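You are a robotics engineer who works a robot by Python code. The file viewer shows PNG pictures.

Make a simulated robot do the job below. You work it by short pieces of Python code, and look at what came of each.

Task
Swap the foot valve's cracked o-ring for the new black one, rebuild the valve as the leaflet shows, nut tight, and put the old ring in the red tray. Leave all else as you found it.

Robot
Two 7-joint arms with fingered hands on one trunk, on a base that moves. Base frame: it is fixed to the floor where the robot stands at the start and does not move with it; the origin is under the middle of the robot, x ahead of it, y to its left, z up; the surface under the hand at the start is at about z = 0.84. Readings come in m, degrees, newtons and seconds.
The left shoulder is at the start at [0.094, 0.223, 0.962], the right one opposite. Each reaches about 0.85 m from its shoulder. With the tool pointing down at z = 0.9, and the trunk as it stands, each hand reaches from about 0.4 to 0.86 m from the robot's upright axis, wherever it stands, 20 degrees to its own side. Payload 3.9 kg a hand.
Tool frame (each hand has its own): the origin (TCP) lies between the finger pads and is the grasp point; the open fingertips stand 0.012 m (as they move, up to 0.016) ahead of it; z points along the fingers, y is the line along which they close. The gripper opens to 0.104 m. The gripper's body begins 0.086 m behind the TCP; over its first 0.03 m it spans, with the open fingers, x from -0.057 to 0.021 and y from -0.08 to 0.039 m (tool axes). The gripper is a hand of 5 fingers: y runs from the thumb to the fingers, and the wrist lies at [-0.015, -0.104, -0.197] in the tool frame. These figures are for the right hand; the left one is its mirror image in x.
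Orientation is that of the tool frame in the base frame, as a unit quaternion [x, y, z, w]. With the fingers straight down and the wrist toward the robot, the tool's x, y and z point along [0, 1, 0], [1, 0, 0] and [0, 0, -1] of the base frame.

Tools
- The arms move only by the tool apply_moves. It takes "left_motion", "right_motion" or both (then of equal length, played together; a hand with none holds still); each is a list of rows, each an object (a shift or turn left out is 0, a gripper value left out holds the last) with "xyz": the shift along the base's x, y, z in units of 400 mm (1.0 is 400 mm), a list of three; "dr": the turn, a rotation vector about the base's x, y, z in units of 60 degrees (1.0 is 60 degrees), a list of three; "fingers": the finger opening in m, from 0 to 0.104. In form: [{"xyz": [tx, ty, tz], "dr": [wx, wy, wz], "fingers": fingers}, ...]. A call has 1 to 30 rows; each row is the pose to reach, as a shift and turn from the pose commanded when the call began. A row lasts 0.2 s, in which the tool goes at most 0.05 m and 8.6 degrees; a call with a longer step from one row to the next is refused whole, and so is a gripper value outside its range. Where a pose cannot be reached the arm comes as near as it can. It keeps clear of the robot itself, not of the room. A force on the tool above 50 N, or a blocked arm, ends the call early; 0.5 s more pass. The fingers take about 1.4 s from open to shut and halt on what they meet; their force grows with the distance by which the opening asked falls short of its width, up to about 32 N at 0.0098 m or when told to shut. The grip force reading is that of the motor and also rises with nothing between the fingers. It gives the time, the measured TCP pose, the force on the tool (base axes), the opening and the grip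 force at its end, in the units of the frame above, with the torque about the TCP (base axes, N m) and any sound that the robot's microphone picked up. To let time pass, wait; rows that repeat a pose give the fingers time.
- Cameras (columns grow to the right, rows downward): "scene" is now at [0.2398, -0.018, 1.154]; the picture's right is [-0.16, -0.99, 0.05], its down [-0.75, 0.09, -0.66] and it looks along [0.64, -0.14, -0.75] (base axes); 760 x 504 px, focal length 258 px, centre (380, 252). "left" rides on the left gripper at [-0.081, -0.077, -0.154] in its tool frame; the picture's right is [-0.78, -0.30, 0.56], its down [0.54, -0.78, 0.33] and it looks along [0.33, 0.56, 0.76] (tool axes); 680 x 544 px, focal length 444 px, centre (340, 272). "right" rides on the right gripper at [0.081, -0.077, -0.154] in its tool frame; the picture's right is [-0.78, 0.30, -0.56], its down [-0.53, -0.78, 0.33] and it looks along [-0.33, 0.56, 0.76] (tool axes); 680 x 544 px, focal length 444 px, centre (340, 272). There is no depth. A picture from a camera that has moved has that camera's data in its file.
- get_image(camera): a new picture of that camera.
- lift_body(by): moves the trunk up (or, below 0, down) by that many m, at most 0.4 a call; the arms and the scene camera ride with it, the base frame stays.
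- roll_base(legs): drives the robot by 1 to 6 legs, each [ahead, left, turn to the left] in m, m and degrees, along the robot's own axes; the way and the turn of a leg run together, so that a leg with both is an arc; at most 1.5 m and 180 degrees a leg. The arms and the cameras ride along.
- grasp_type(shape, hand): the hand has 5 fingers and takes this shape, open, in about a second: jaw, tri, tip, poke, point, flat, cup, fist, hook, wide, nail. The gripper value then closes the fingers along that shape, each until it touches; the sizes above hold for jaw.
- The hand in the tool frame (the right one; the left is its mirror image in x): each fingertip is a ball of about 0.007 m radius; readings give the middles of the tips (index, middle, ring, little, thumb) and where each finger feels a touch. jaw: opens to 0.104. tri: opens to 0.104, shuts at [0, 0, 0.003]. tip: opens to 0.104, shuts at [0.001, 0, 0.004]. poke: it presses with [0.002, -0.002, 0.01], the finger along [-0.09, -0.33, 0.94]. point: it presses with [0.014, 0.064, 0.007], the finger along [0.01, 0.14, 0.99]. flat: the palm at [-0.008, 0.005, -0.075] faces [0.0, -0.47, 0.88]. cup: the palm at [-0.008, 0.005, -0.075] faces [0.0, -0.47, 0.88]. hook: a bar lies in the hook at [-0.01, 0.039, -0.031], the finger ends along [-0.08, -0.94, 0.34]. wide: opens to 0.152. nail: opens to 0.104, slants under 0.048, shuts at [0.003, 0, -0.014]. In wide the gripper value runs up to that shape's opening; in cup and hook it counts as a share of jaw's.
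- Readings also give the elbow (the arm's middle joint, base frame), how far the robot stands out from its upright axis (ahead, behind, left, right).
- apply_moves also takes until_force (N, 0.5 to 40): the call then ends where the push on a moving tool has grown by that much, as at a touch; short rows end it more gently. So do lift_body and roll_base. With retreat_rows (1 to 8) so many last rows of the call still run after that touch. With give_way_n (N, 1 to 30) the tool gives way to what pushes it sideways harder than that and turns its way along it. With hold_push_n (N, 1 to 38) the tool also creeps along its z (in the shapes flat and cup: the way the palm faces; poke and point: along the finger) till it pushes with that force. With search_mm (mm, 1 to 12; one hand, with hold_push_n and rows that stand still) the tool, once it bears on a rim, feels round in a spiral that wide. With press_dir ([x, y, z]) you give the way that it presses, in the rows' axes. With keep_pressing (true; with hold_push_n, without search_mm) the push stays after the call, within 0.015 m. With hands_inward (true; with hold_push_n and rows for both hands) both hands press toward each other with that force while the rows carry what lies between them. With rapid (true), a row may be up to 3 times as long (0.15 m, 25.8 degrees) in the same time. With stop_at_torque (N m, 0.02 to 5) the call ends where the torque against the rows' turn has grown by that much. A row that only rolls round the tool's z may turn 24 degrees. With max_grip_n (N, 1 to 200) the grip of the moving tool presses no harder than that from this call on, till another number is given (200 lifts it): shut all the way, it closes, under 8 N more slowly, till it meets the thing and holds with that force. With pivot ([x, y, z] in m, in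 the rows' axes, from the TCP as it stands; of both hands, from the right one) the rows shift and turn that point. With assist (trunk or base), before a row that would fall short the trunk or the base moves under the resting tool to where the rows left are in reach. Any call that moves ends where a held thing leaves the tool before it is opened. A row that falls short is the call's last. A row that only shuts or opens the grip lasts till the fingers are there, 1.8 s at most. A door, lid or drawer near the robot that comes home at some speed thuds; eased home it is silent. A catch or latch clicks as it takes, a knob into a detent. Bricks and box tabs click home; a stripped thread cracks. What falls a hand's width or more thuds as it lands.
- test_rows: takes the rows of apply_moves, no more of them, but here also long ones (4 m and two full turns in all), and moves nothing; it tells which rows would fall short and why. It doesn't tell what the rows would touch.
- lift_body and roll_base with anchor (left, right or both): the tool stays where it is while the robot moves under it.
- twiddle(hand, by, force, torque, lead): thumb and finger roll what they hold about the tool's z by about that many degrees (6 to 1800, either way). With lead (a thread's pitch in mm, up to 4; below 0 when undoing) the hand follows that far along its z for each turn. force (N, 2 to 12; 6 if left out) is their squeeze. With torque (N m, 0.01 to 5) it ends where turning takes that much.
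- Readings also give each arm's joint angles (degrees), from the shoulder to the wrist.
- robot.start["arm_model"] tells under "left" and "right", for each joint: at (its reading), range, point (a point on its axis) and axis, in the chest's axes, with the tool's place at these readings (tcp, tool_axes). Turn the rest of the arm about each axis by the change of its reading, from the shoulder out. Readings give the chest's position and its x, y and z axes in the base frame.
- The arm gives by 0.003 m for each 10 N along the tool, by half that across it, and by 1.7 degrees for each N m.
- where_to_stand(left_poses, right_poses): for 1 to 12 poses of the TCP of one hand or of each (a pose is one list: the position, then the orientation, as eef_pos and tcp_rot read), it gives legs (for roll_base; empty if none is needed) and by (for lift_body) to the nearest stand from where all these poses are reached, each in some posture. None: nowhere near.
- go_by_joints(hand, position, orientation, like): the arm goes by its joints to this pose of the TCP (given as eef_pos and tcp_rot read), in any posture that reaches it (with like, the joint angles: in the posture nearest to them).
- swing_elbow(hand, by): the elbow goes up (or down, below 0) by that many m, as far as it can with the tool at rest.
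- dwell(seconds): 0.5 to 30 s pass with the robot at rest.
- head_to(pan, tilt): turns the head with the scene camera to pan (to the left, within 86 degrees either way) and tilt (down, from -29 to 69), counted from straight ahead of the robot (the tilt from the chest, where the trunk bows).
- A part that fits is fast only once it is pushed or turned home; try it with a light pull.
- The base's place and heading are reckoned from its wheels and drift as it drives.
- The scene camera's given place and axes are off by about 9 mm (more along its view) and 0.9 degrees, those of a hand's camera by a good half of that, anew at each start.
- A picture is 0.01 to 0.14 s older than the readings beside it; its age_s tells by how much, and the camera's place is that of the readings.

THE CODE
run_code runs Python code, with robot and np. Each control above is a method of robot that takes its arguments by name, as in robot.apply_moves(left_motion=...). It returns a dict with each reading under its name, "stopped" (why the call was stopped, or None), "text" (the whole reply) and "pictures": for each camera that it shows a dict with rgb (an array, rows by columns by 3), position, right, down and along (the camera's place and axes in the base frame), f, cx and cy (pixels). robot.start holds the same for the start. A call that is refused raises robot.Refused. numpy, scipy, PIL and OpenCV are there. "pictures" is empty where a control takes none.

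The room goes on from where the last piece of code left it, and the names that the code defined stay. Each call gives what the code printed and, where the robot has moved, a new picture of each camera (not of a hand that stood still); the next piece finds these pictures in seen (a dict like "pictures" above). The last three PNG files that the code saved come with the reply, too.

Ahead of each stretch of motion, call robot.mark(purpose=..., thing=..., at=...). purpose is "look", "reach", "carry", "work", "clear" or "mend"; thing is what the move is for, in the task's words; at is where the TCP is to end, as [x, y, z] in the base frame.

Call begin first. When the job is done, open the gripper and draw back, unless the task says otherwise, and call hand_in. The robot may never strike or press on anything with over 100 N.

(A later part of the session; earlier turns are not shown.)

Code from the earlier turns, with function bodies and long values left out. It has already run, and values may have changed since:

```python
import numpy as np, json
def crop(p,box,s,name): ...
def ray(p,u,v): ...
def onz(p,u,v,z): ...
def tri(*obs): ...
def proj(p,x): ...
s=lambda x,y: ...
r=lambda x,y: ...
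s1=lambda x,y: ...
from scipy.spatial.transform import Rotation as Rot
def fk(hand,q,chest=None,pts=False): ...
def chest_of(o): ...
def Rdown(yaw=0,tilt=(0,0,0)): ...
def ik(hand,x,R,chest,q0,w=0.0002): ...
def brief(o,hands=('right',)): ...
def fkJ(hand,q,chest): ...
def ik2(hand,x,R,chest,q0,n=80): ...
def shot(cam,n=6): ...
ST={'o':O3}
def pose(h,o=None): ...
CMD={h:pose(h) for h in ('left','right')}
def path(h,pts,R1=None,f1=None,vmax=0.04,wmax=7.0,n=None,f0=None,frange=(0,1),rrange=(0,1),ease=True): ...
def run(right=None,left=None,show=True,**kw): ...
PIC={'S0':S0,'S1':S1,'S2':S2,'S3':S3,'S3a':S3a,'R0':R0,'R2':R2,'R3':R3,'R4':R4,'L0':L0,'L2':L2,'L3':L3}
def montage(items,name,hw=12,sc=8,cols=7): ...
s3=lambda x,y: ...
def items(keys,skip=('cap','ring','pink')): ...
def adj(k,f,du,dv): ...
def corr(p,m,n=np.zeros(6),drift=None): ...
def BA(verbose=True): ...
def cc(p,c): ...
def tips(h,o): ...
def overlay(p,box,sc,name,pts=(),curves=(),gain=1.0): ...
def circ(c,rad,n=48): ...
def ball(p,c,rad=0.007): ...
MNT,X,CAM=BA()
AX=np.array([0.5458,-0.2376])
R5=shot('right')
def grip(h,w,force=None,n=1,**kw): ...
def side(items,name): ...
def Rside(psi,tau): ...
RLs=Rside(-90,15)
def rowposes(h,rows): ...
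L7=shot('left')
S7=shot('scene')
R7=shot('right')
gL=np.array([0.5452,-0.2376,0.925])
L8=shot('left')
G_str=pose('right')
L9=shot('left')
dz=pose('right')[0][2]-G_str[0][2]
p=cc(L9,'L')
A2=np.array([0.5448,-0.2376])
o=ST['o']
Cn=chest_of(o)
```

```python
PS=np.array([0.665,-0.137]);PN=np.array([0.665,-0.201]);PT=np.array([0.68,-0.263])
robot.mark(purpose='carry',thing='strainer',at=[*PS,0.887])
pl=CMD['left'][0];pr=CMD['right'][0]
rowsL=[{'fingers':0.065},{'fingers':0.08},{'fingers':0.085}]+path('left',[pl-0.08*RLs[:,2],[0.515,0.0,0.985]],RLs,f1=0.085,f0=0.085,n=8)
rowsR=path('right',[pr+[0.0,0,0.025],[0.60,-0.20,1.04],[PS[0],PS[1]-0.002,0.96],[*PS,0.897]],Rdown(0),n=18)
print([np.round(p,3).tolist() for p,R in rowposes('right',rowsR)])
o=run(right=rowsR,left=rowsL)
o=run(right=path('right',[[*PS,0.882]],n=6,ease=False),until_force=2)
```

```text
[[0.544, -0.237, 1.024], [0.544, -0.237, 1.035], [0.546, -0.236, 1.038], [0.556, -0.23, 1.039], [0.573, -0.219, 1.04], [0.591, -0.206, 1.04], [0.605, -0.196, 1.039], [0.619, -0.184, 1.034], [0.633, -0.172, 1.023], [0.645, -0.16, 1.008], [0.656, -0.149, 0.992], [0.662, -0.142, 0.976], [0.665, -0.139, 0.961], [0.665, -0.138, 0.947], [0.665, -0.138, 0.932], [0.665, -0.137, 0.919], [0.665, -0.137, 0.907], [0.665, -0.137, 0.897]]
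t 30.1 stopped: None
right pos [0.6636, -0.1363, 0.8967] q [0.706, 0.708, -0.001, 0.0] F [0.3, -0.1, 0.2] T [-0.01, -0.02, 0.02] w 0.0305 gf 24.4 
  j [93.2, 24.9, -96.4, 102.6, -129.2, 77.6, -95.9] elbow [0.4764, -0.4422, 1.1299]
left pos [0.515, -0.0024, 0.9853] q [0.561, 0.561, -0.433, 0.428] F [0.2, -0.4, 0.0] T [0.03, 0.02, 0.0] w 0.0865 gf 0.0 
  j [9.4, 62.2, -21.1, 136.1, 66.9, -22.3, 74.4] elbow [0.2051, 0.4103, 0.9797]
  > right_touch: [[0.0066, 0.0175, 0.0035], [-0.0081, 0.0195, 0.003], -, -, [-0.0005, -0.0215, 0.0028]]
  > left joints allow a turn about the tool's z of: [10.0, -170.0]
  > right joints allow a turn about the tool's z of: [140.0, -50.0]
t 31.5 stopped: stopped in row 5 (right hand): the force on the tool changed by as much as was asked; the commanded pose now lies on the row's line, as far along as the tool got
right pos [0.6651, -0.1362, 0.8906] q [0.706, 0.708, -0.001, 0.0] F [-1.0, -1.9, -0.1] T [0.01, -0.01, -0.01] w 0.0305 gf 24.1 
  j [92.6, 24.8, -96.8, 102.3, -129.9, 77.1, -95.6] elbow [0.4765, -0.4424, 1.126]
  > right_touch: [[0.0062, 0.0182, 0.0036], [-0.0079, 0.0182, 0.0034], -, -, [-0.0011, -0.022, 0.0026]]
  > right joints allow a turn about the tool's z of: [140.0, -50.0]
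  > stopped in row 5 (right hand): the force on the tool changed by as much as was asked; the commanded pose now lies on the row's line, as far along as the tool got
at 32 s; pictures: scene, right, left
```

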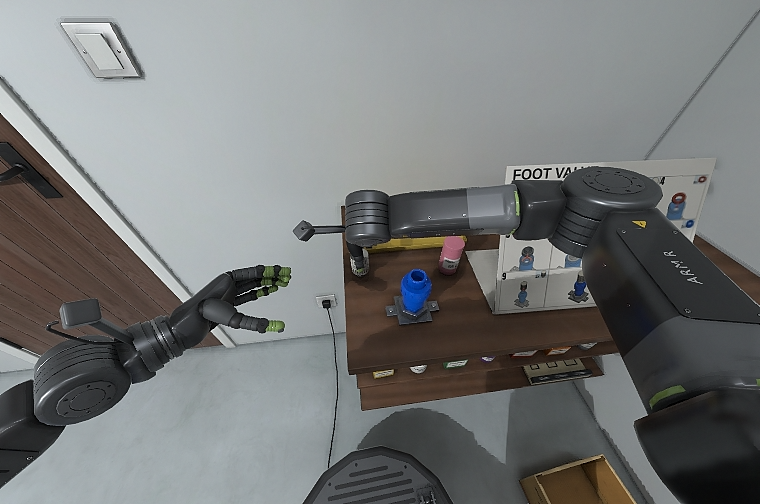

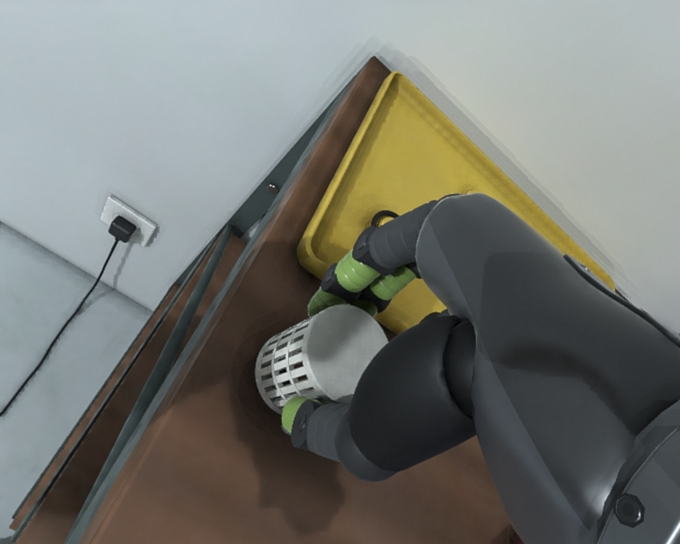

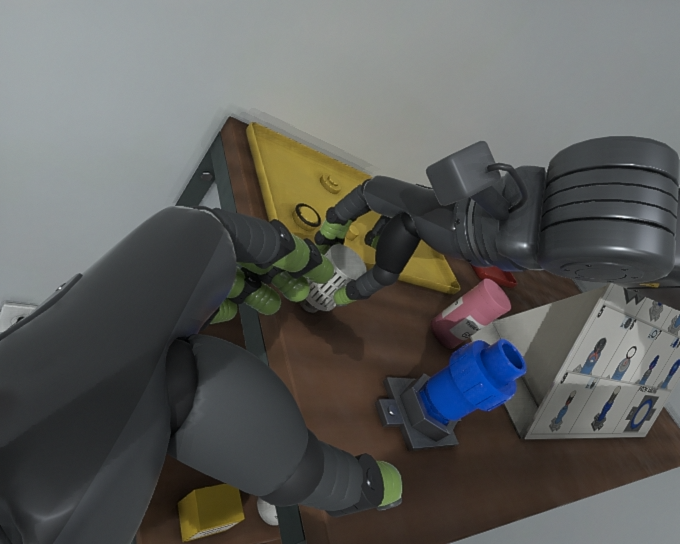

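```python
o=run(right=path('right',[[*CMD['right'][0][:2],0.8835]],n=5,ease=False),until_force=3)
```

```text
t 32.6 stopped: stopped in row 3 (right hand): the force on the tool changed by as much as was asked; the commanded pose now lies on the row's line, as far along as the tool got
right pos [0.6652, -0.1362, 0.8906] q [0.706, 0.708, -0.001, 0.0] F [-0.4, 0.2, 2.2] T [0.0, 0.01, 0.01] w 0.0305 gf 23.6 
  j [92.5, 24.7, -96.8, 102.3, -129.9, 77.1, -95.6] elbow [0.4766, -0.4404, 1.1276]
  > right_touch: [[0.0066, 0.018, 0.0042], [-0.0078, 0.0189, 0.0032], -, -, [-0.0006, -0.0223, 0.0033]]
  > right joints allow a turn about the tool's z of: [140.0, -50.0]
  > stopped in row 3 (right hand): the force on the tool changed by as much as was asked; the commanded pose now lies on the row's line, as far along as the tool got
at 33 s; pictures: scene
```

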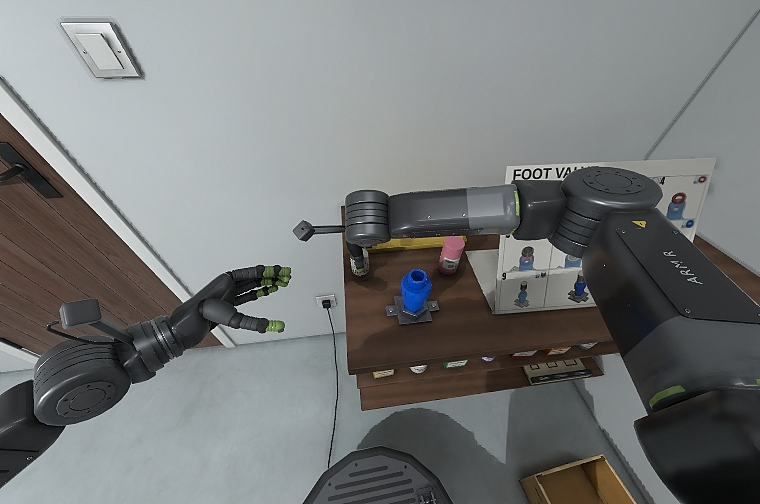

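```python
G_strDown=pose('right')
print(G_strDown[0],G_str[0])
CMD['right']=pose('right');pr=CMD['right'][0]
AX=np.array([0.5450,-0.2376])
rows=[{'fingers':0.04},{'fingers':0.05},{'fingers':0.06}]+path('right',[pr+[0,0,0.05],[0.615,-0.18,0.995],[*AX,1.0]],Rdown(-85),f1=0.076,f0=0.06,rrange=(0.2,1),n=19)
def rowto(h,p,R):
    p0,Ra=CMD[h];return {'xyz':list(map(float,(np.array(p)-p0)/0.4)),'dr':list(map(float,np.degrees(Rot.from_matrix(R@Ra.T).as_rotvec())/60))}
t=robot.test_rows(right_motion=rows+[rowto('right',[*AX,0.928],Rdown(y)) for y in (-85,-45,0,25,42)]);print(t['text'])
print([np.round(p,3).tolist() for p,R in rowposes('right',rows[3:])])
```

```text
[ 0.6652 -0.1362  0.8906] [ 0.545  -0.238   0.9902]
every row is in reach
right fingertips at the last pose, as now bent (base frame): [[0.556, -0.217, 0.923], [0.568, -0.229, 0.924], [0.558, -0.259, 0.992], [0.565, -0.27, 0.998], [0.525, -0.255, 0.924]]
[[0.665, -0.136, 0.898], [0.665, -0.136, 0.908], [0.665, -0.136, 0.918], [0.665, -0.136, 0.929], [0.665, -0.136, 0.94], [0.663, -0.138, 0.951], [0.658, -0.143, 0.962], [0.649, -0.151, 0.974], [0.638, -0.161, 0.984], [0.626, -0.171, 0.991], [0.615, -0.18, 0.995], [0.605, -0.188, 0.996], [0.595, -0.197, 0.998], [0.585, -0.205, 0.998], [0.576, -0.213, 0.999], [0.566, -0.22, 1.0], [0.558, -0.227, 1.0], [0.551, -0.233, 1.0], [0.545, -0.238, 1.0]]
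at 33 s; pictures: scene
```

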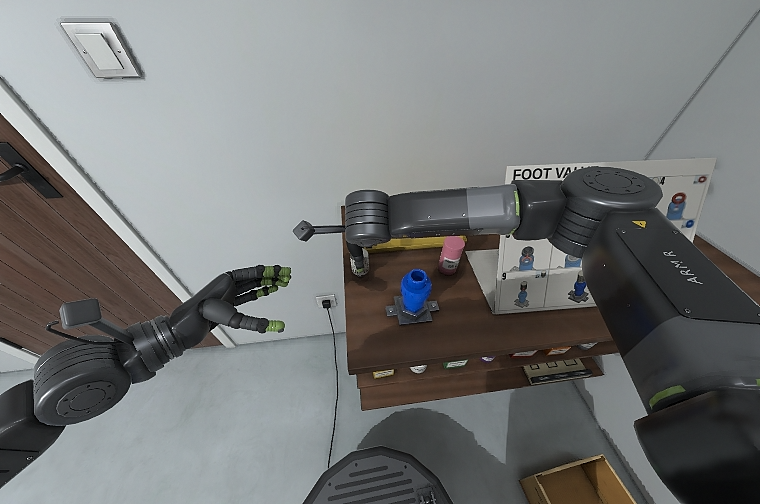

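```python
robot.mark(purpose='reach',thing='nut',at=[*AX,0.928])
o=run(right=rows)
R10=shot('right');L10=shot('left');S10=shot('scene');O10=o
cv=[circ([*AX,0.9375],0.028),circ([*AX,0.9595],0.0163),circ([*AX,0.9595],0.0125)]
side([(cc(R10,'R'),(160,280,360,480),4,dict(curves=cv,gain=1.3)),(cc(L10,'L'),(370,300,570,500),4,dict(curves=cv,gain=1.3))],'a.png')
```

```text
t 39.2 stopped: None
right pos [0.5456, -0.2381, 1.0003] q [0.999, 0.041, 0.002, 0.002] F [-0.3, 0.1, 0.9] T [-0.04, -0.04, -0.02] w 0.0735 gf 0.1 
  j [127.7, 18.3, -116.9, 108.8, -73.3, 103.2, -16.3] elbow [0.4402, -0.4072, 1.3044]
  > right joints allow a turn about the tool's z of: [210.0, -140.0]
at 39 s; pictures: scene, right, a.png
```

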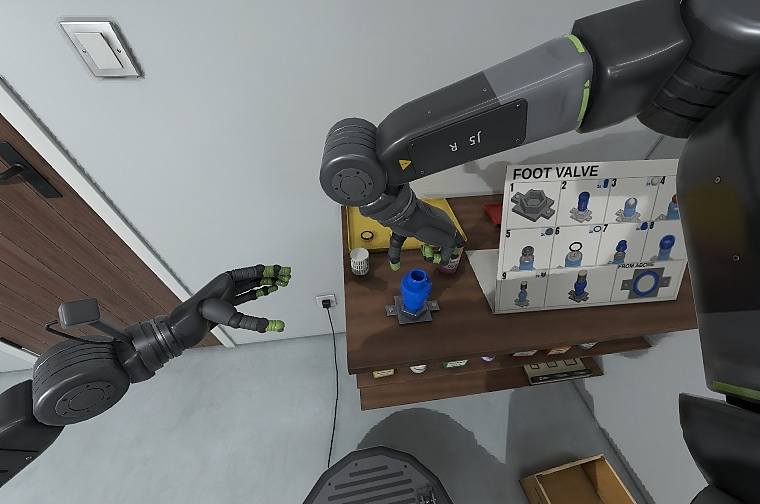

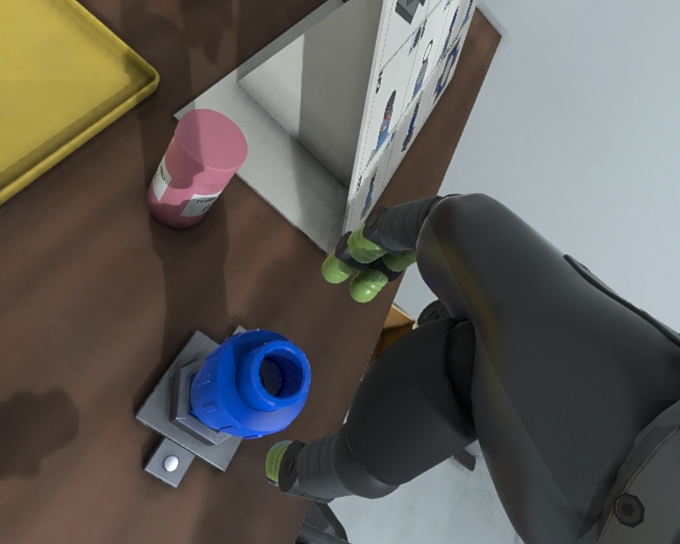

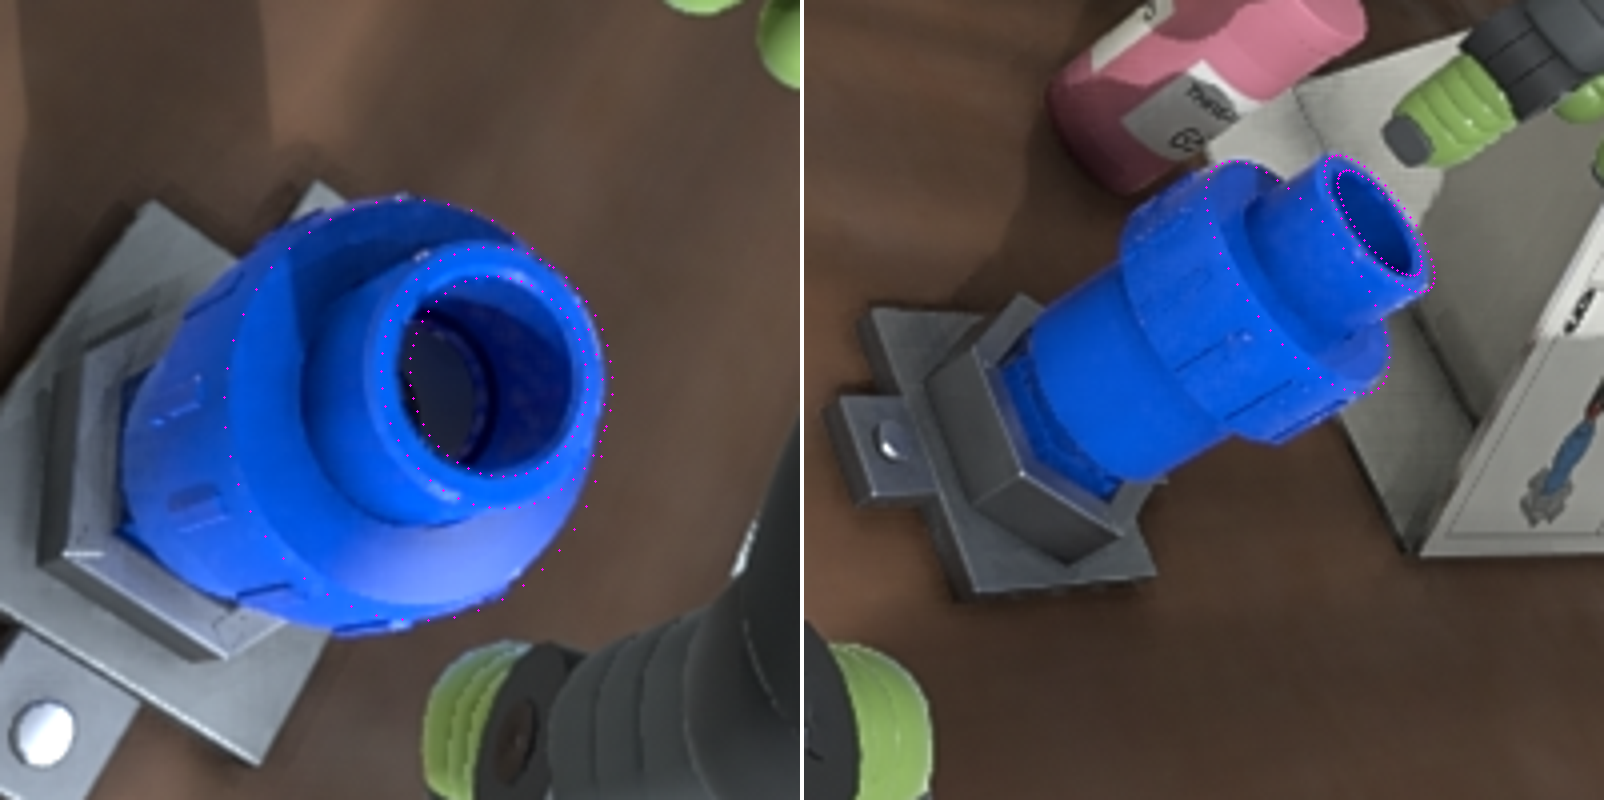

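```python
CMD['right']=(np.array([0.5453,-0.2379,1.0002]),CMD['right'][1])
o=run(right=path('right',[[*AX,0.928]],Rdown(-85),vmax=0.022))
o=run(right=[{'fingers':0.0}],max_grip_n=28);print(o['right_mean force'])
R11=shot('right',3);L11=shot('left',3)
def yaw_of(R): return float(np.degrees(np.arctan2(R[1,1],R[0,1])))
def turn(h,deg,dz=0,step=10,f=None):
    n=int(np.ceil(abs(deg)/step));rows=[]
    for i in range(1,n+1):
        w={'xyz':[0,0,float(dz*i/n/0.4)],'dr':[0,0,float(deg*i/n/60)]}
        if f is not None:w['fingers']=f
        rows.append(w)
    return rows
robot.mark(purpose='work',thing='nut',at=[*AX,0.928])
o=run(right=turn('right',30,0.0002,step=5),stop_at_torque=1.8)
print(yaw_of(pose('right')[1]))
R12=shot('right',3);L12=shot('left',3)
side([(L11,(370,300,570,500),4,dict(gain=1.3)),(L12,(370,300,570,500),4,dict(gain=1.3))],'a.png')
```

```text
t 40.6 stopped: None
right pos [0.545, -0.237, 0.9262] q [0.999, 0.041, 0.002, 0.002] F [0.7, -0.2, -0.9] T [0.0, -0.01, -0.03] w 0.0735 gf 0.1 
  j [119.9, 16.1, -121.7, 109.9, -79.7, 97.0, -10.9] elbow [0.465, -0.3984, 1.2656]
  > right joints allow a turn about the tool's z of: [200.0, -130.0]
t 42.4 stopped: None
right pos [0.545, -0.2368, 0.9266] q [0.999, 0.042, 0.002, 0.002] F [0.5, 0.9, 1.5] T [0.06, -0.01, 0.01] w 0.0442 gf 27.9 
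  j [119.9, 16.1, -121.7, 109.9, -79.7, 97.0, -11.0] elbow [0.465, -0.3984, 1.2656]
  > right_touch: [[0.0076, 0.027, 0.0039], [-0.0082, 0.0276, 0.0035], -, -, [0.0004, -0.0283, 0.0025]]
  > right joints allow a turn about the tool's z of: [200.0, -130.0]
[-0.14, -0.15, 0.06]
t 44.1 stopped: None
right pos [0.544, -0.2365, 0.9274] q [0.955, 0.296, -0.001, 0.003] F [0.5, -0.5, -0.1] T [-0.02, 0.01, -0.17] w 0.0427 gf 28.0 
  j [123.3, 20.3, -123.0, 122.0, -95.6, 90.2, -29.1] elbow [0.446, -0.4192, 1.2811]
  > right_touch: [[0.0071, 0.0279, 0.0039], [-0.0081, 0.0282, 0.0039], -, -, [-0.0005, -0.0271, 0.0034]]
  > right joints allow a turn about the tool's z of: [230.0, -100.0]
-55.558058304324014
at 44 s; pictures: scene, right, a.png
```

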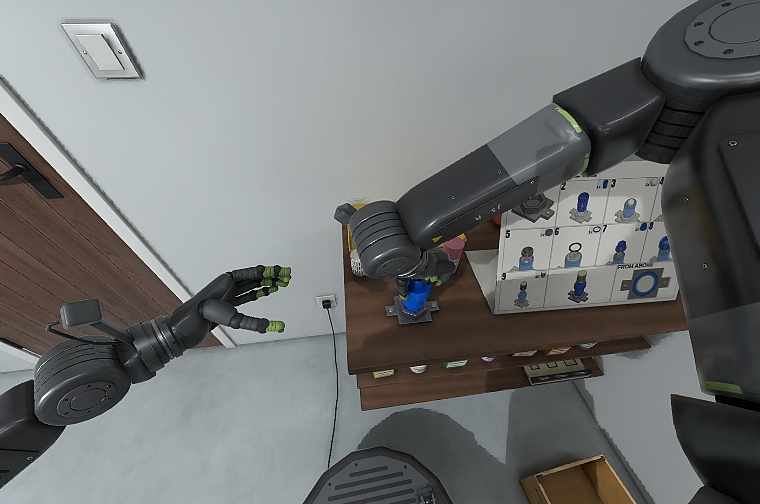

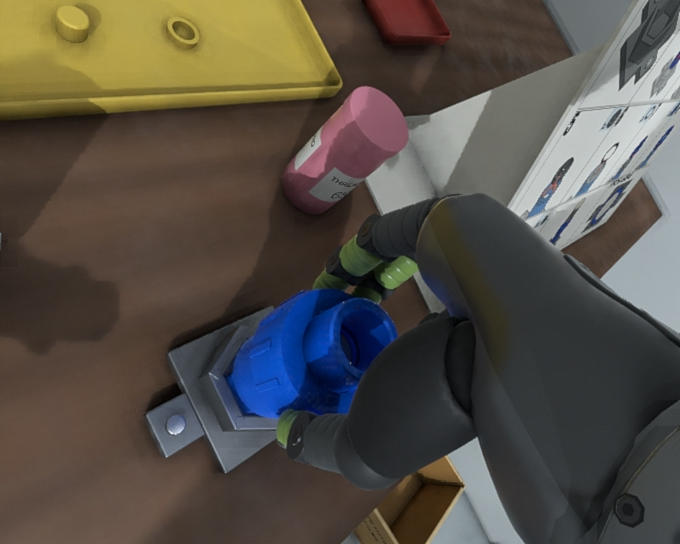

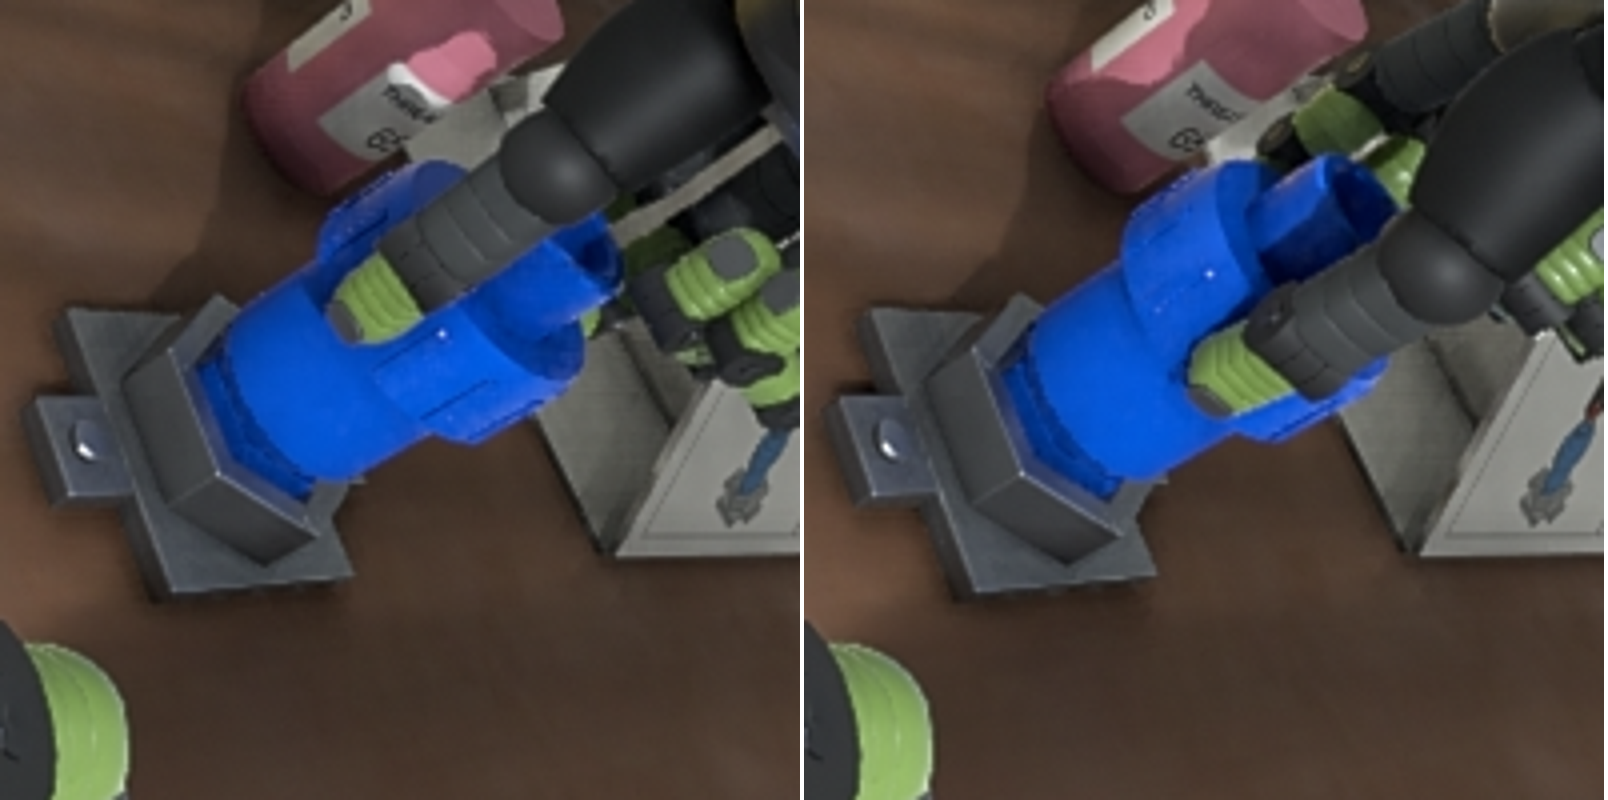

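```python
TOT=30
o=run(right=turn('right',95,0.0007,step=14),stop_at_torque=1.5);TOT+=95
print(yaw_of(pose('right')[1]))
L13=shot('left',4);R13=shot('right',3)
side([(L10,(400,310,560,470),5,dict(gain=1.3)),(L13,(400,310,560,470),5,dict(gain=1.3))],'a.png')
side([(R12,(200,270,400,450),4,dict(gain=1.3)),(R13,(200,270,400,450),4,dict(gain=1.3))],'b.png')
```

```text
t 46.0 stopped: None
right pos [0.5436, -0.2392, 0.9288] q [0.423, 0.906, 0.001, 0.001] F [-0.9, -0.8, 2.5] T [0.01, 0.01, 0.0] w 0.0422 gf 27.7 
  j [122.3, 55.0, -124.5, 130.8, -112.0, 41.8, -134.1] elbow [0.3562, -0.5821, 1.219]
  > right_touch: [[0.0086, 0.0277, 0.0042], [-0.0071, 0.028, 0.0041], -, -, [-0.0013, -0.0282, 0.003]]
  > right joints allow a turn about the tool's z of: [330.0, -10.0]
39.945516007059716
at 46 s; pictures: scene, right, a.png, b.png
```

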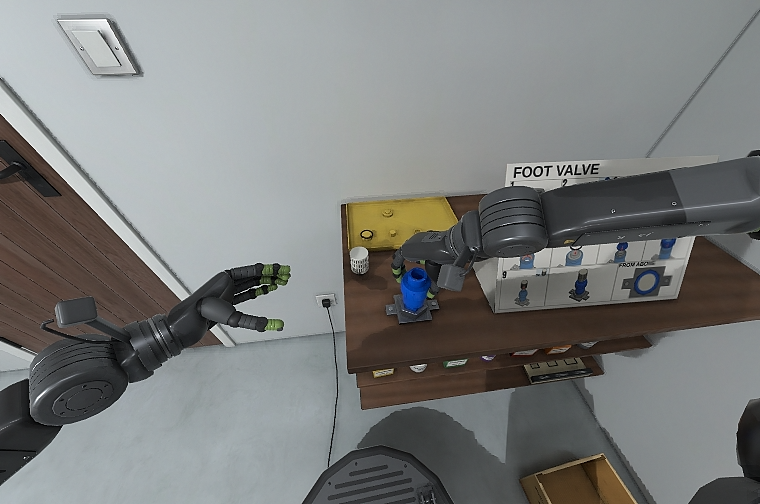

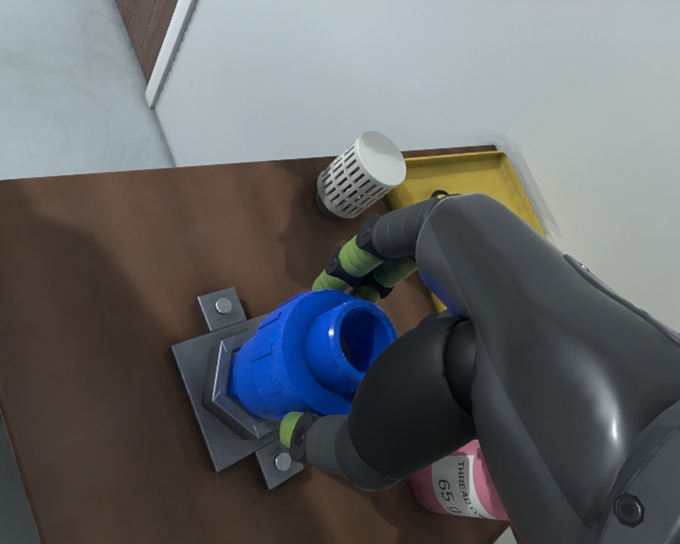

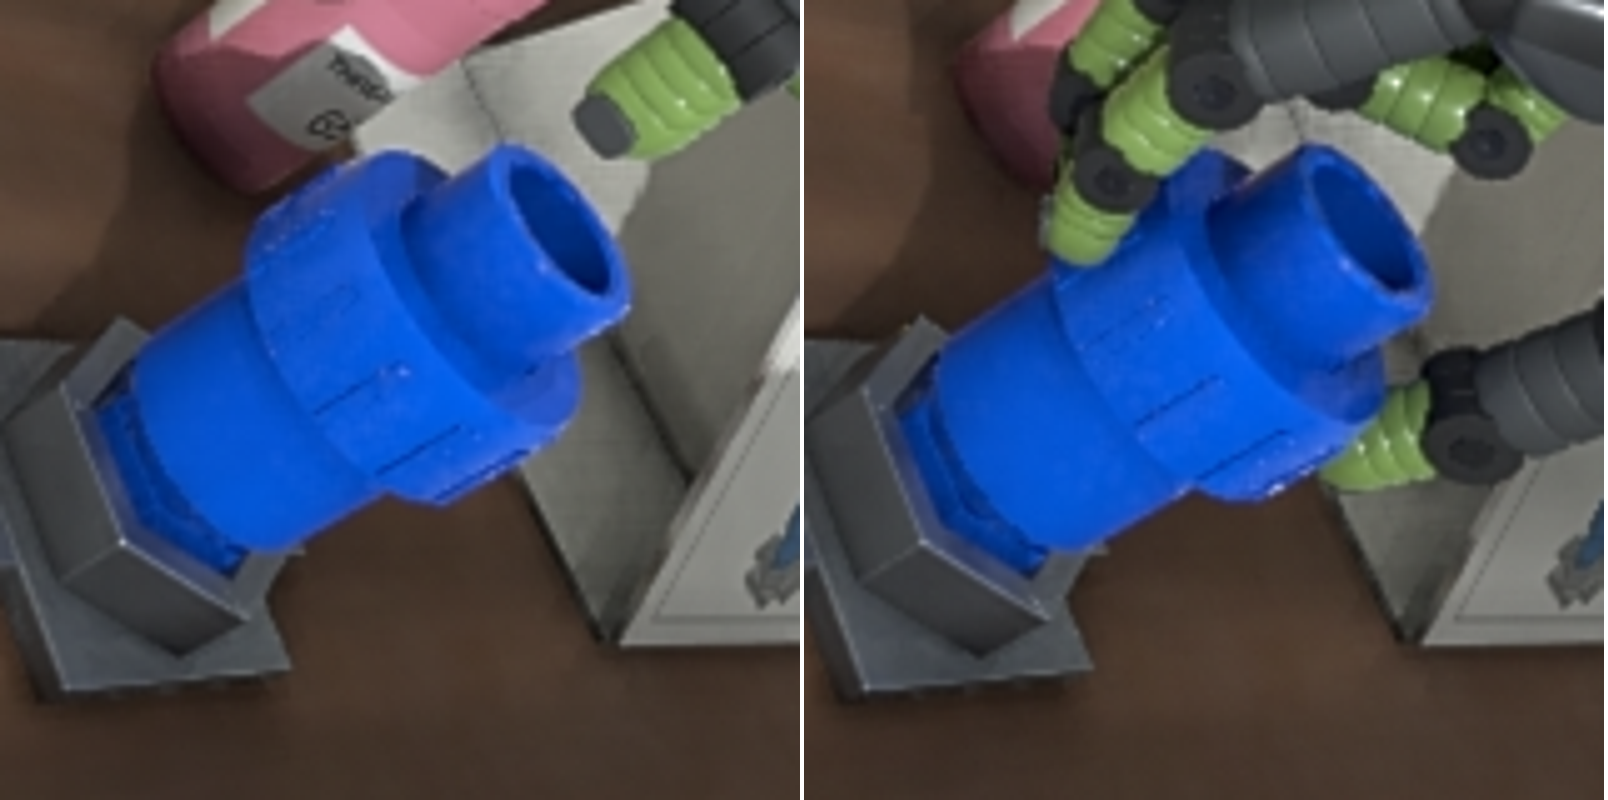

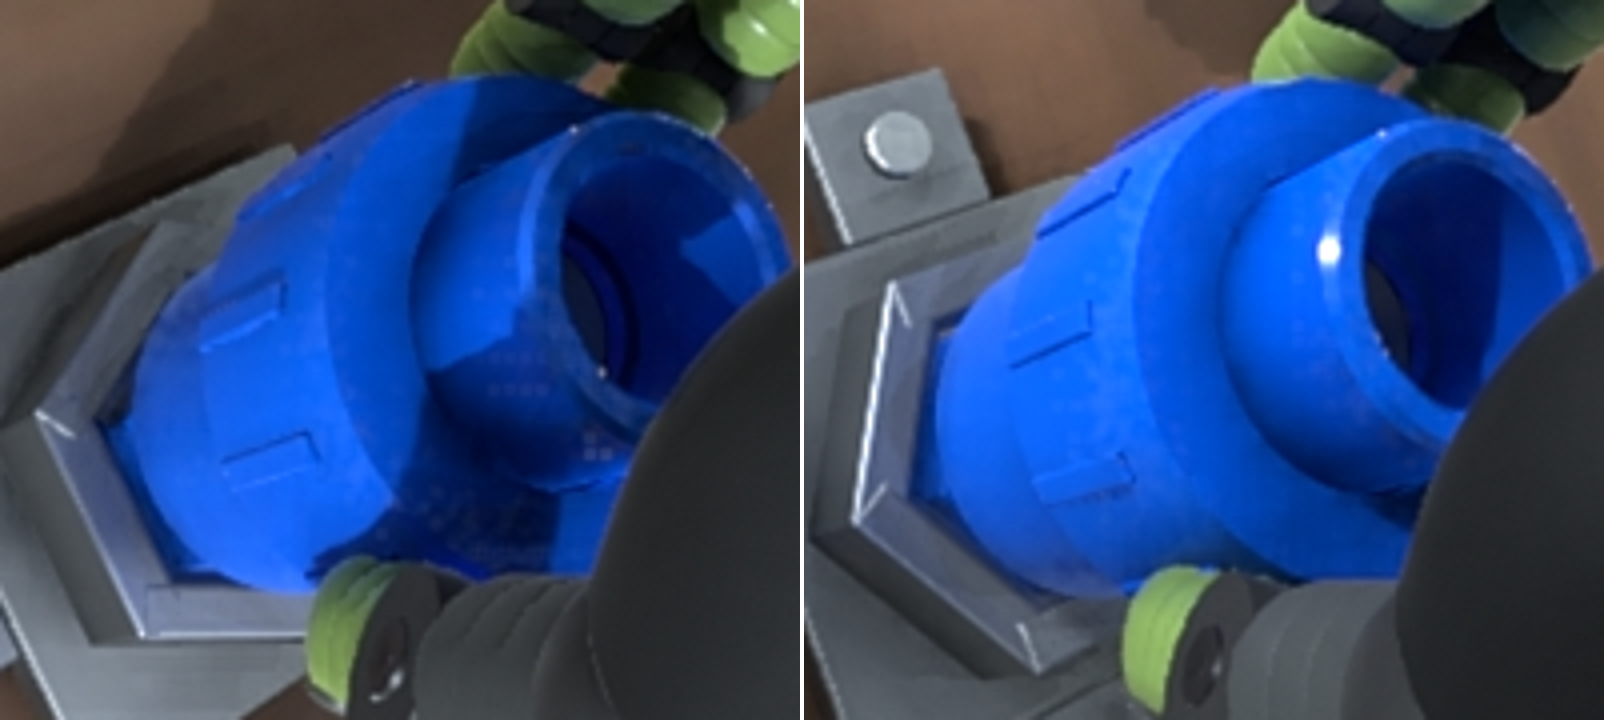

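```python
LOG=[(0,L10),(TOT,L13)]
def regrip(deg,zt=None,force=16,wopen=0.071):
    p=CMD['right'][0];tgt=np.array([AX[0],AX[1],p[2] if zt is None else zt])
    cur=pose('right')[0];d=tgt-cur;d[2]=0 if zt is None else d[2]
    n=int(np.ceil(abs(deg)/21))
    rows=[{'fingers':wopen}]+[{'xyz':list(map(float,CORR*i/n/0.4)),'dr':[0,0,float(deg*i/n/60)],'fingers':wopen} for i in range(1,n+1)]
    rows.append(dict(rows[-1],fingers=0.0))
    return run(right=rows,max_grip_n=force)
CORR=np.zeros(3)
for k in range(2):
    o=regrip(-125)
    o=run(right=turn('right',125,0.001,step=18),stop_at_torque=1.0);TOT+=125
    LOG.append((TOT,shot('left',4)))
side([(p_,(430,320,540,440),4,dict(gain=1.3,curves=[circ([*AX,0.9375],0.028)])) for t_,p_ in LOG],'a.png')
```

```text
t 50.4 stopped: None
right pos [0.5439, -0.2369, 0.9265] q [0.999, 0.04, 0.002, 0.003] F [0.3, -0.8, -0.8] T [0.0, -0.02, -0.03] w 0.0492 gf 16.2 
  j [115.1, 18.4, -116.5, 109.8, -83.1, 102.3, -10.0] elbow [0.4681, -0.4069, 1.2447]
  > right_touch: [[0.0079, 0.0281, 0.0041], [-0.0071, 0.0273, 0.0041], -, -, [0.0012, -0.0292, 0.0029]]
  > right joints allow a turn about the tool's z of: [200.0, -130.0]
t 52.9 stopped: None
right pos [0.5443, -0.2386, 0.9301] q [0.426, 0.905, 0.002, -0.002] F [0.9, -2.6, 0.9] T [-0.03, 0.0, -0.05] w 0.0484 gf 16.4 
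  j [123.3, 54.1, -126.1, 130.5, -112.4, 40.9, -132.7] elbow [0.3571, -0.5771, 1.2273]
  > right_touch: [[0.0069, 0.0277, 0.0038], [-0.0077, 0.0268, 0.0035], -, -, [0.0015, -0.0292, 0.0028]]
  > right joints allow a turn about the tool's z of: [330.0, -10.0]
t 57.7 stopped: None
right pos [0.5433, -0.2373, 0.9302] q [0.999, 0.042, 0.0, 0.0] F [0.2, 1.3, 0.6] T [0.05, -0.02, -0.04] w 0.0487 gf 16.1 
  j [115.7, 18.2, -117.3, 109.6, -82.5, 101.3, -10.6] elbow [0.4687, -0.4098, 1.2499]
  > right_touch: [[0.0083, 0.028, 0.0038], [-0.0072, 0.0284, 0.0034], -, -, [0.0, -0.0278, 0.0028]]
  > right joints allow a turn about the tool's z of: [200.0, -130.0]
t 60.4 stopped: None
right pos [0.5437, -0.2369, 0.9304] q [0.426, 0.905, 0.0, -0.001] F [-0.5, -2.3, 0.2] T [-0.09, 0.08, -0.03] w 0.0484 gf 15.3 
  j [122.9, 53.8, -126.3, 130.1, -112.2, 40.7, -133.0] elbow [0.3591, -0.5791, 1.2282]
  > right_touch: [[0.0074, 0.0273, 0.0035], [-0.0071, 0.0268, 0.004], -, -, [0.0015, -0.0273, 0.0033]]
  > right joints allow a turn about the tool's z of: [330.0, -10.0]
at 60 s; pictures: scene, right, a.png
```

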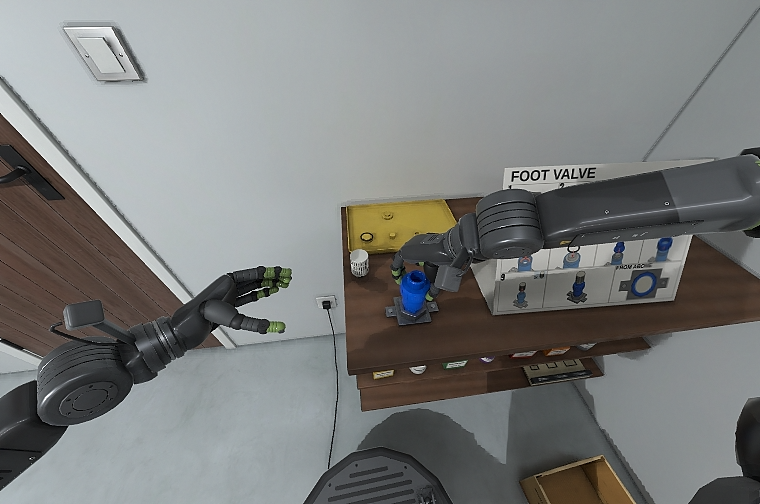

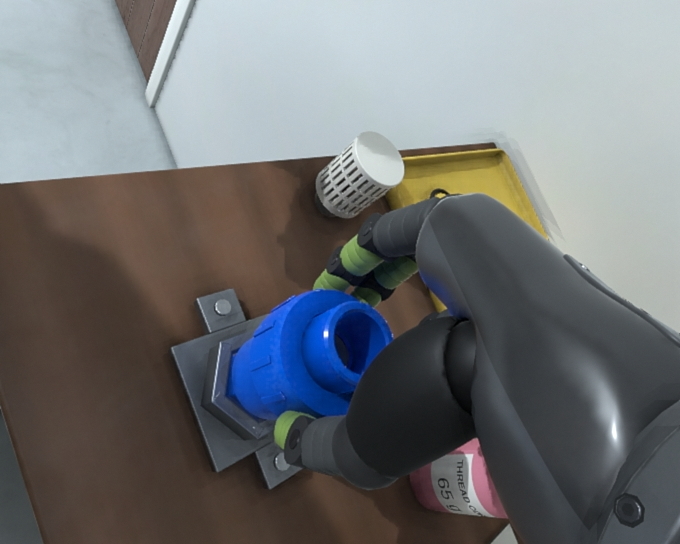

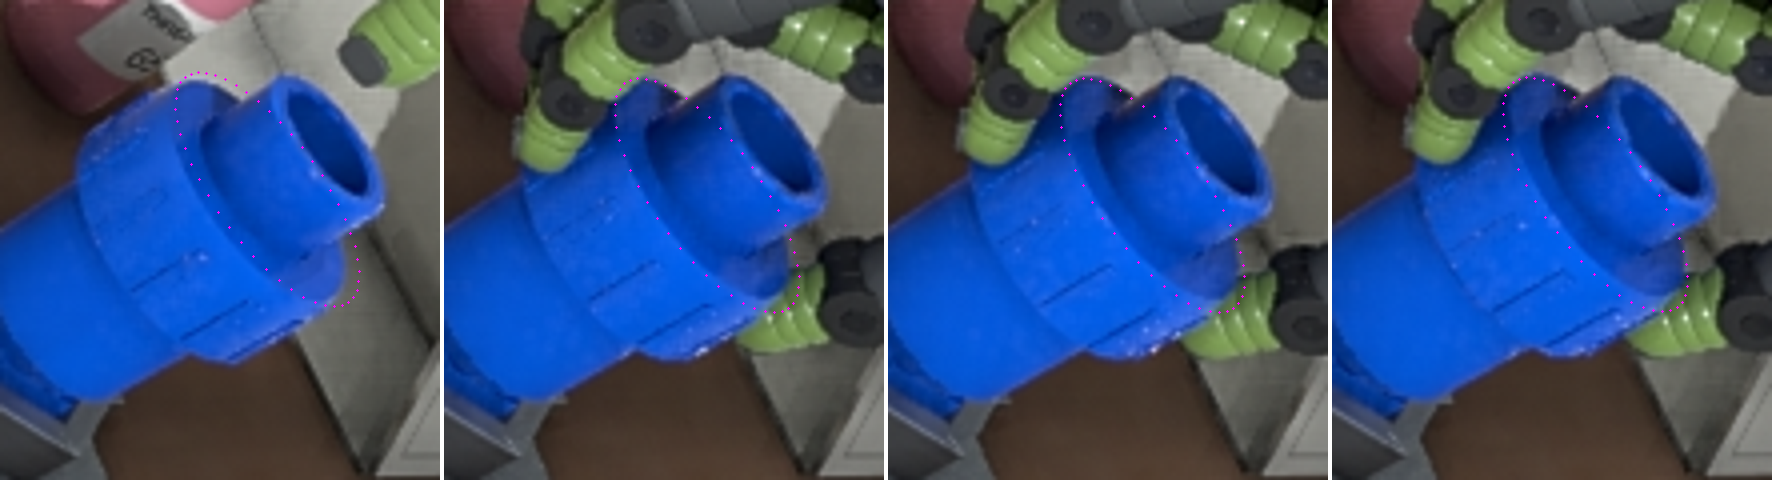

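```python
from scipy.ndimage import map_coordinates,gaussian_filter1d
import cv2
REFL=cc(L10,'L')
def shift_to(ref,p,box):
    a=np.float32(ref['rgb'][box[1]:box[3],box[0]:box[2]].mean(2));b=np.float32(p['rgb'][box[1]:box[3],box[0]:box[2]].mean(2))
    W=np.eye(2,3,dtype=np.float32)
    try: cv2.findTransformECC(a,b,W,cv2.MOTION_TRANSLATION,(3,100,1e-5),None,1)
    except Exception as e: print('ecc fail')
    return W[:,2]
def edge_profile(p,rad,zs,az=(70,130)):
    sh=shift_to(L10,p,(372,370,425,452));g=np.array(p['rgb'])[:,:,2]+np.array(p['rgb'])[:,:,1]
    out=[]
    for z in zs:
        uv=np.array([proj(REFL,[AX[0]+rad*np.cos(a),AX[1]+rad*np.sin(a),z]) for a in np.radians(np.linspace(*az,30))])+sh-0.5
        out.append(map_coordinates(g,[uv[:,1],uv[:,0]],order=3).mean())
    return np.array(out),sh
zs=np.arange(0.905,0.925,0.0001)
def nutz(p):
    pr,sh=edge_profile(p,0.028,zs);d=np.gradient(gaussian_filter1d(pr,4));return round(zs[np.argmax(d)],4),np.round(sh,2),round(d.max(),2)
for t_,p_ in LOG: print(t_,nutz(p_))
```

```text
0 (np.float64(0.9129), array([0., 0.], dtype=float32), np.float64(1.88))
125 (np.float64(0.9142), array([-0.75,  0.13], dtype=float32), np.float64(1.76))
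250 (np.float64(0.915), array([-0.71, -0.15], dtype=float32), np.float64(1.92))
375 (np.float64(0.9159), array([-0.93, -0.2 ], dtype=float32), np.float64(2.03))
at 60 s; pictures: none, as the robot has not moved
```

```python
def nutz2(p,az=(130,165)):
    pr,sh=edge_profile(p,0.028,zs,az);d=np.gradient(gaussian_filter1d(pr,4));return float(round(zs[np.argmax(d)],4)),float(round(d.max(),2))
print([(t_,nutz2(p_)) for t_,p_ in LOG],nutz2(L11))
CORR=np.array([0.0008,-0.0005,0])
for k in range(2):
    o=regrip(-125);CORR=np.zeros(3)
    pa=shot('left',4);print('after regrip',TOT,nutz2(pa),'before',nutz2(LOG[-1][1]))
    if nutz2(pa)[0]<nutz2(LOG[-1][1])[0]-0.0007 or 'heard' in o['text']: break
    o=run(right=turn('right',125,0.001,step=18),stop_at_torque=1.0);TOT+=125
    LOG.append((TOT,shot('left',4)));print('after stroke',TOT,nutz(LOG[-1][1]),nutz2(LOG[-1][1]))
    if 'heard' in o['text'] or o['stopped']: break
side([(p_,(400,320,540,460),5,dict(gain=1.3)) for p_ in (pa,LOG[-1][1])],'a.png')
```

```text
[(0, (0.9132, 2.61)), (125, (0.9147, 2.81)), (250, (0.9149, 2.84)), (375, (0.916, 2.93))] (0.9135, 2.27)
t 65.5 stopped: None
right pos [0.5445, -0.2371, 0.9317] q [0.999, 0.041, 0.002, 0.0] F [1.1, -0.2, 1.8] T [0.02, -0.04, 0.0] w 0.0487 gf 16.0 
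  j [118.2, 17.6, -119.0, 109.9, -81.1, 99.7, -10.9] elbow [0.4674, -0.4028, 1.2608]
  > right_touch: [[0.0082, 0.0259, 0.0047], [-0.0086, 0.0269, 0.0039], -, -, [-0.0004, -0.0288, 0.003]]
  > right joints allow a turn about the tool's z of: [200.0, -130.0]
after regrip 375 (0.9158, 2.84) before (0.916, 2.93)
t 67.8 stopped: None
right pos [0.5447, -0.2386, 0.9312] q [0.426, 0.905, 0.001, 0.001] F [-1.0, 0.6, 0.6] T [0.0, 0.05, 0.01] w 0.0482 gf 15.7 
  j [124.9, 53.6, -127.6, 130.5, -111.9, 40.1, -132.7] elbow [0.3567, -0.5747, 1.233]
  > right_touch: [[0.0073, 0.0258, 0.0042], [-0.0079, 0.0265, 0.0041], -, -, [-0.0002, -0.0287, 0.0034]]
  > right joints allow a turn about the tool's z of: [330.0, -10.0]
after stroke 500 (np.float64(0.9183), array([-0.78, -0.29], dtype=float32), np.float64(2.71)) (0.9181, 2.89)
t 72.8 stopped: None
right pos [0.5457, -0.2374, 0.9302] q [0.999, 0.043, 0.003, 0.0] F [-0.5, 0.3, -0.6] T [0.05, -0.03, -0.02] w 0.049 gf 16.0 
  j [115.7, 18.7, -116.6, 110.0, -83.0, 102.0, -10.6] elbow [0.4688, -0.4116, 1.2481]
  > right_touch: [[0.0085, 0.0253, 0.0046], [-0.0073, 0.027, 0.0028], -, -, [-0.0004, -0.0291, 0.0033]]
  > right joints allow a turn about the tool's z of: [200.0, -130.0]
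after regrip 500 (0.9166, 2.28) before (0.9181, 2.89)
at 73 s; pictures: scene, right, a.png
```

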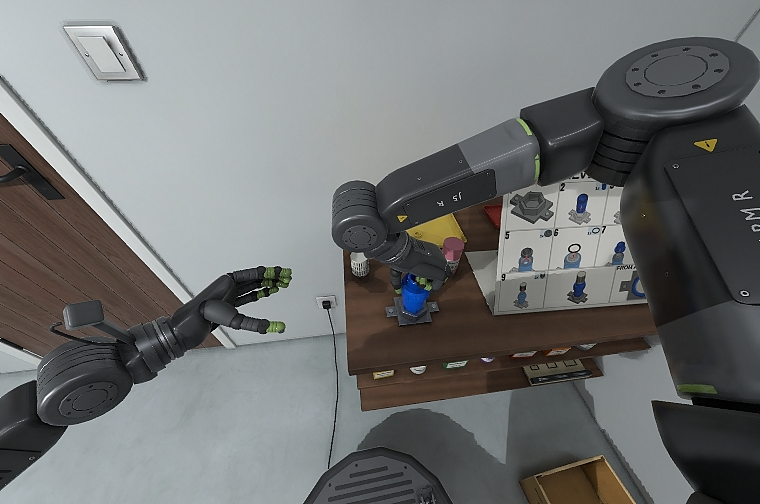

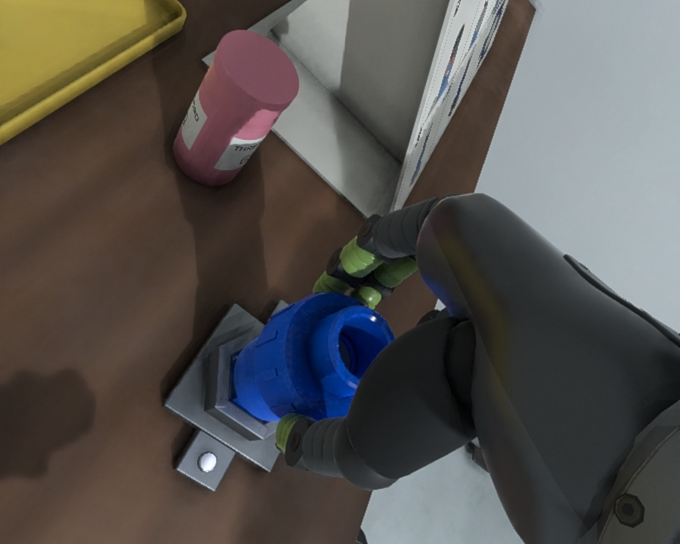

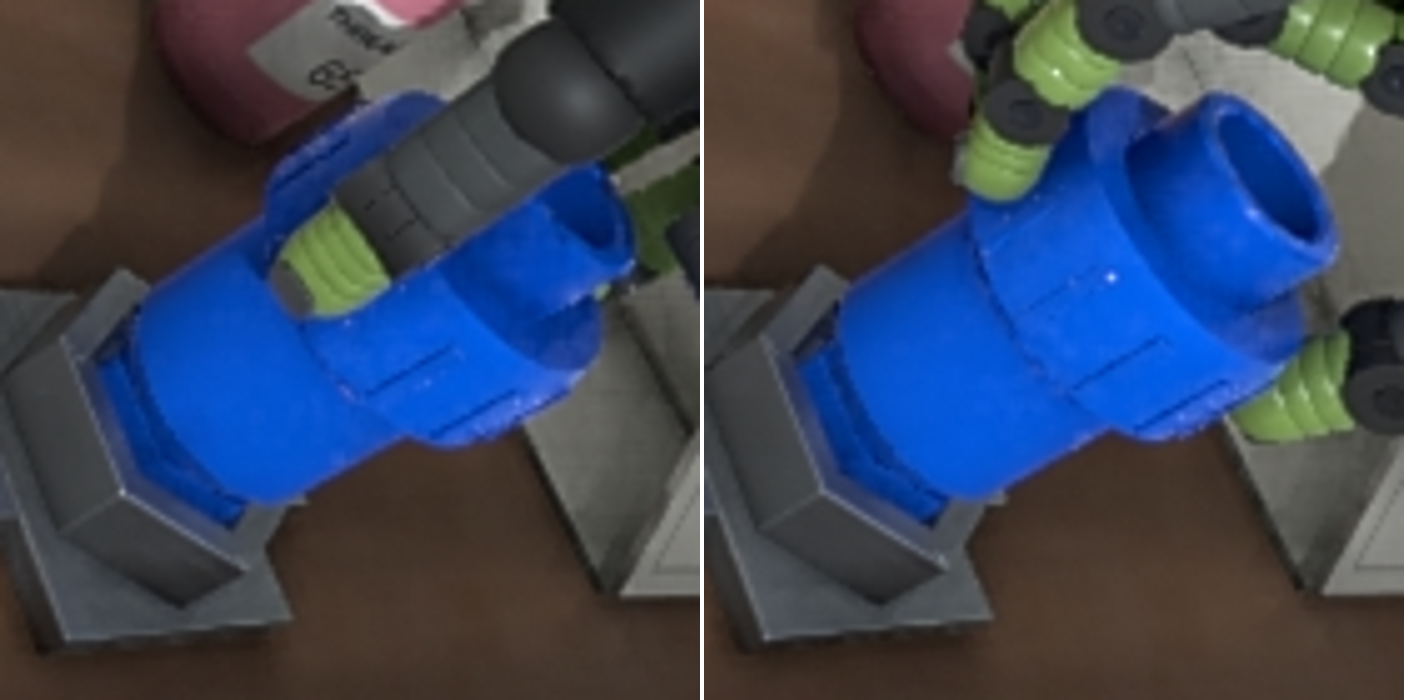

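```python
rows=turn('right',125,0.0009,step=18);w=rows[-1]
rows+=[dict(w,xyz=[0,0,w['xyz'][2]+d/0.4]) for d in (0.0015,0.003)]
o=run(right=rows,stop_at_torque=1.0);TOT+=125
pb=shot('left',4);LOG.append((TOT,pb));print(nutz(pb),nutz2(pb))
side([(p_,(400,320,540,460),5,dict(gain=1.3)) for p_ in (LOG[3][1],pb)],'a.png')
```

```text
t 75.2 stopped: None
right pos [0.5438, -0.2391, 0.9341] q [0.423, 0.906, 0.004, -0.003] F [-0.2, 1.2, -3.0] T [0.04, -0.02, -0.02] w 0.0487 gf 16.0 
  j [122.9, 55.2, -124.7, 130.4, -110.3, 41.5, -135.2] elbow [0.3521, -0.5817, 1.2243]
  > right_touch: [[0.0075, 0.0257, 0.0037], [-0.0061, 0.0265, 0.0033], -, -, [0.0012, -0.0288, 0.0035]]
  > right joints allow a turn about the tool's z of: [330.0, -10.0]
(np.float64(0.9224), array([-0.19, -1.21], dtype=float32), np.float64(3.54)) (0.9218, 3.16)
at 75 s; pictures: scene, right, a.png
```

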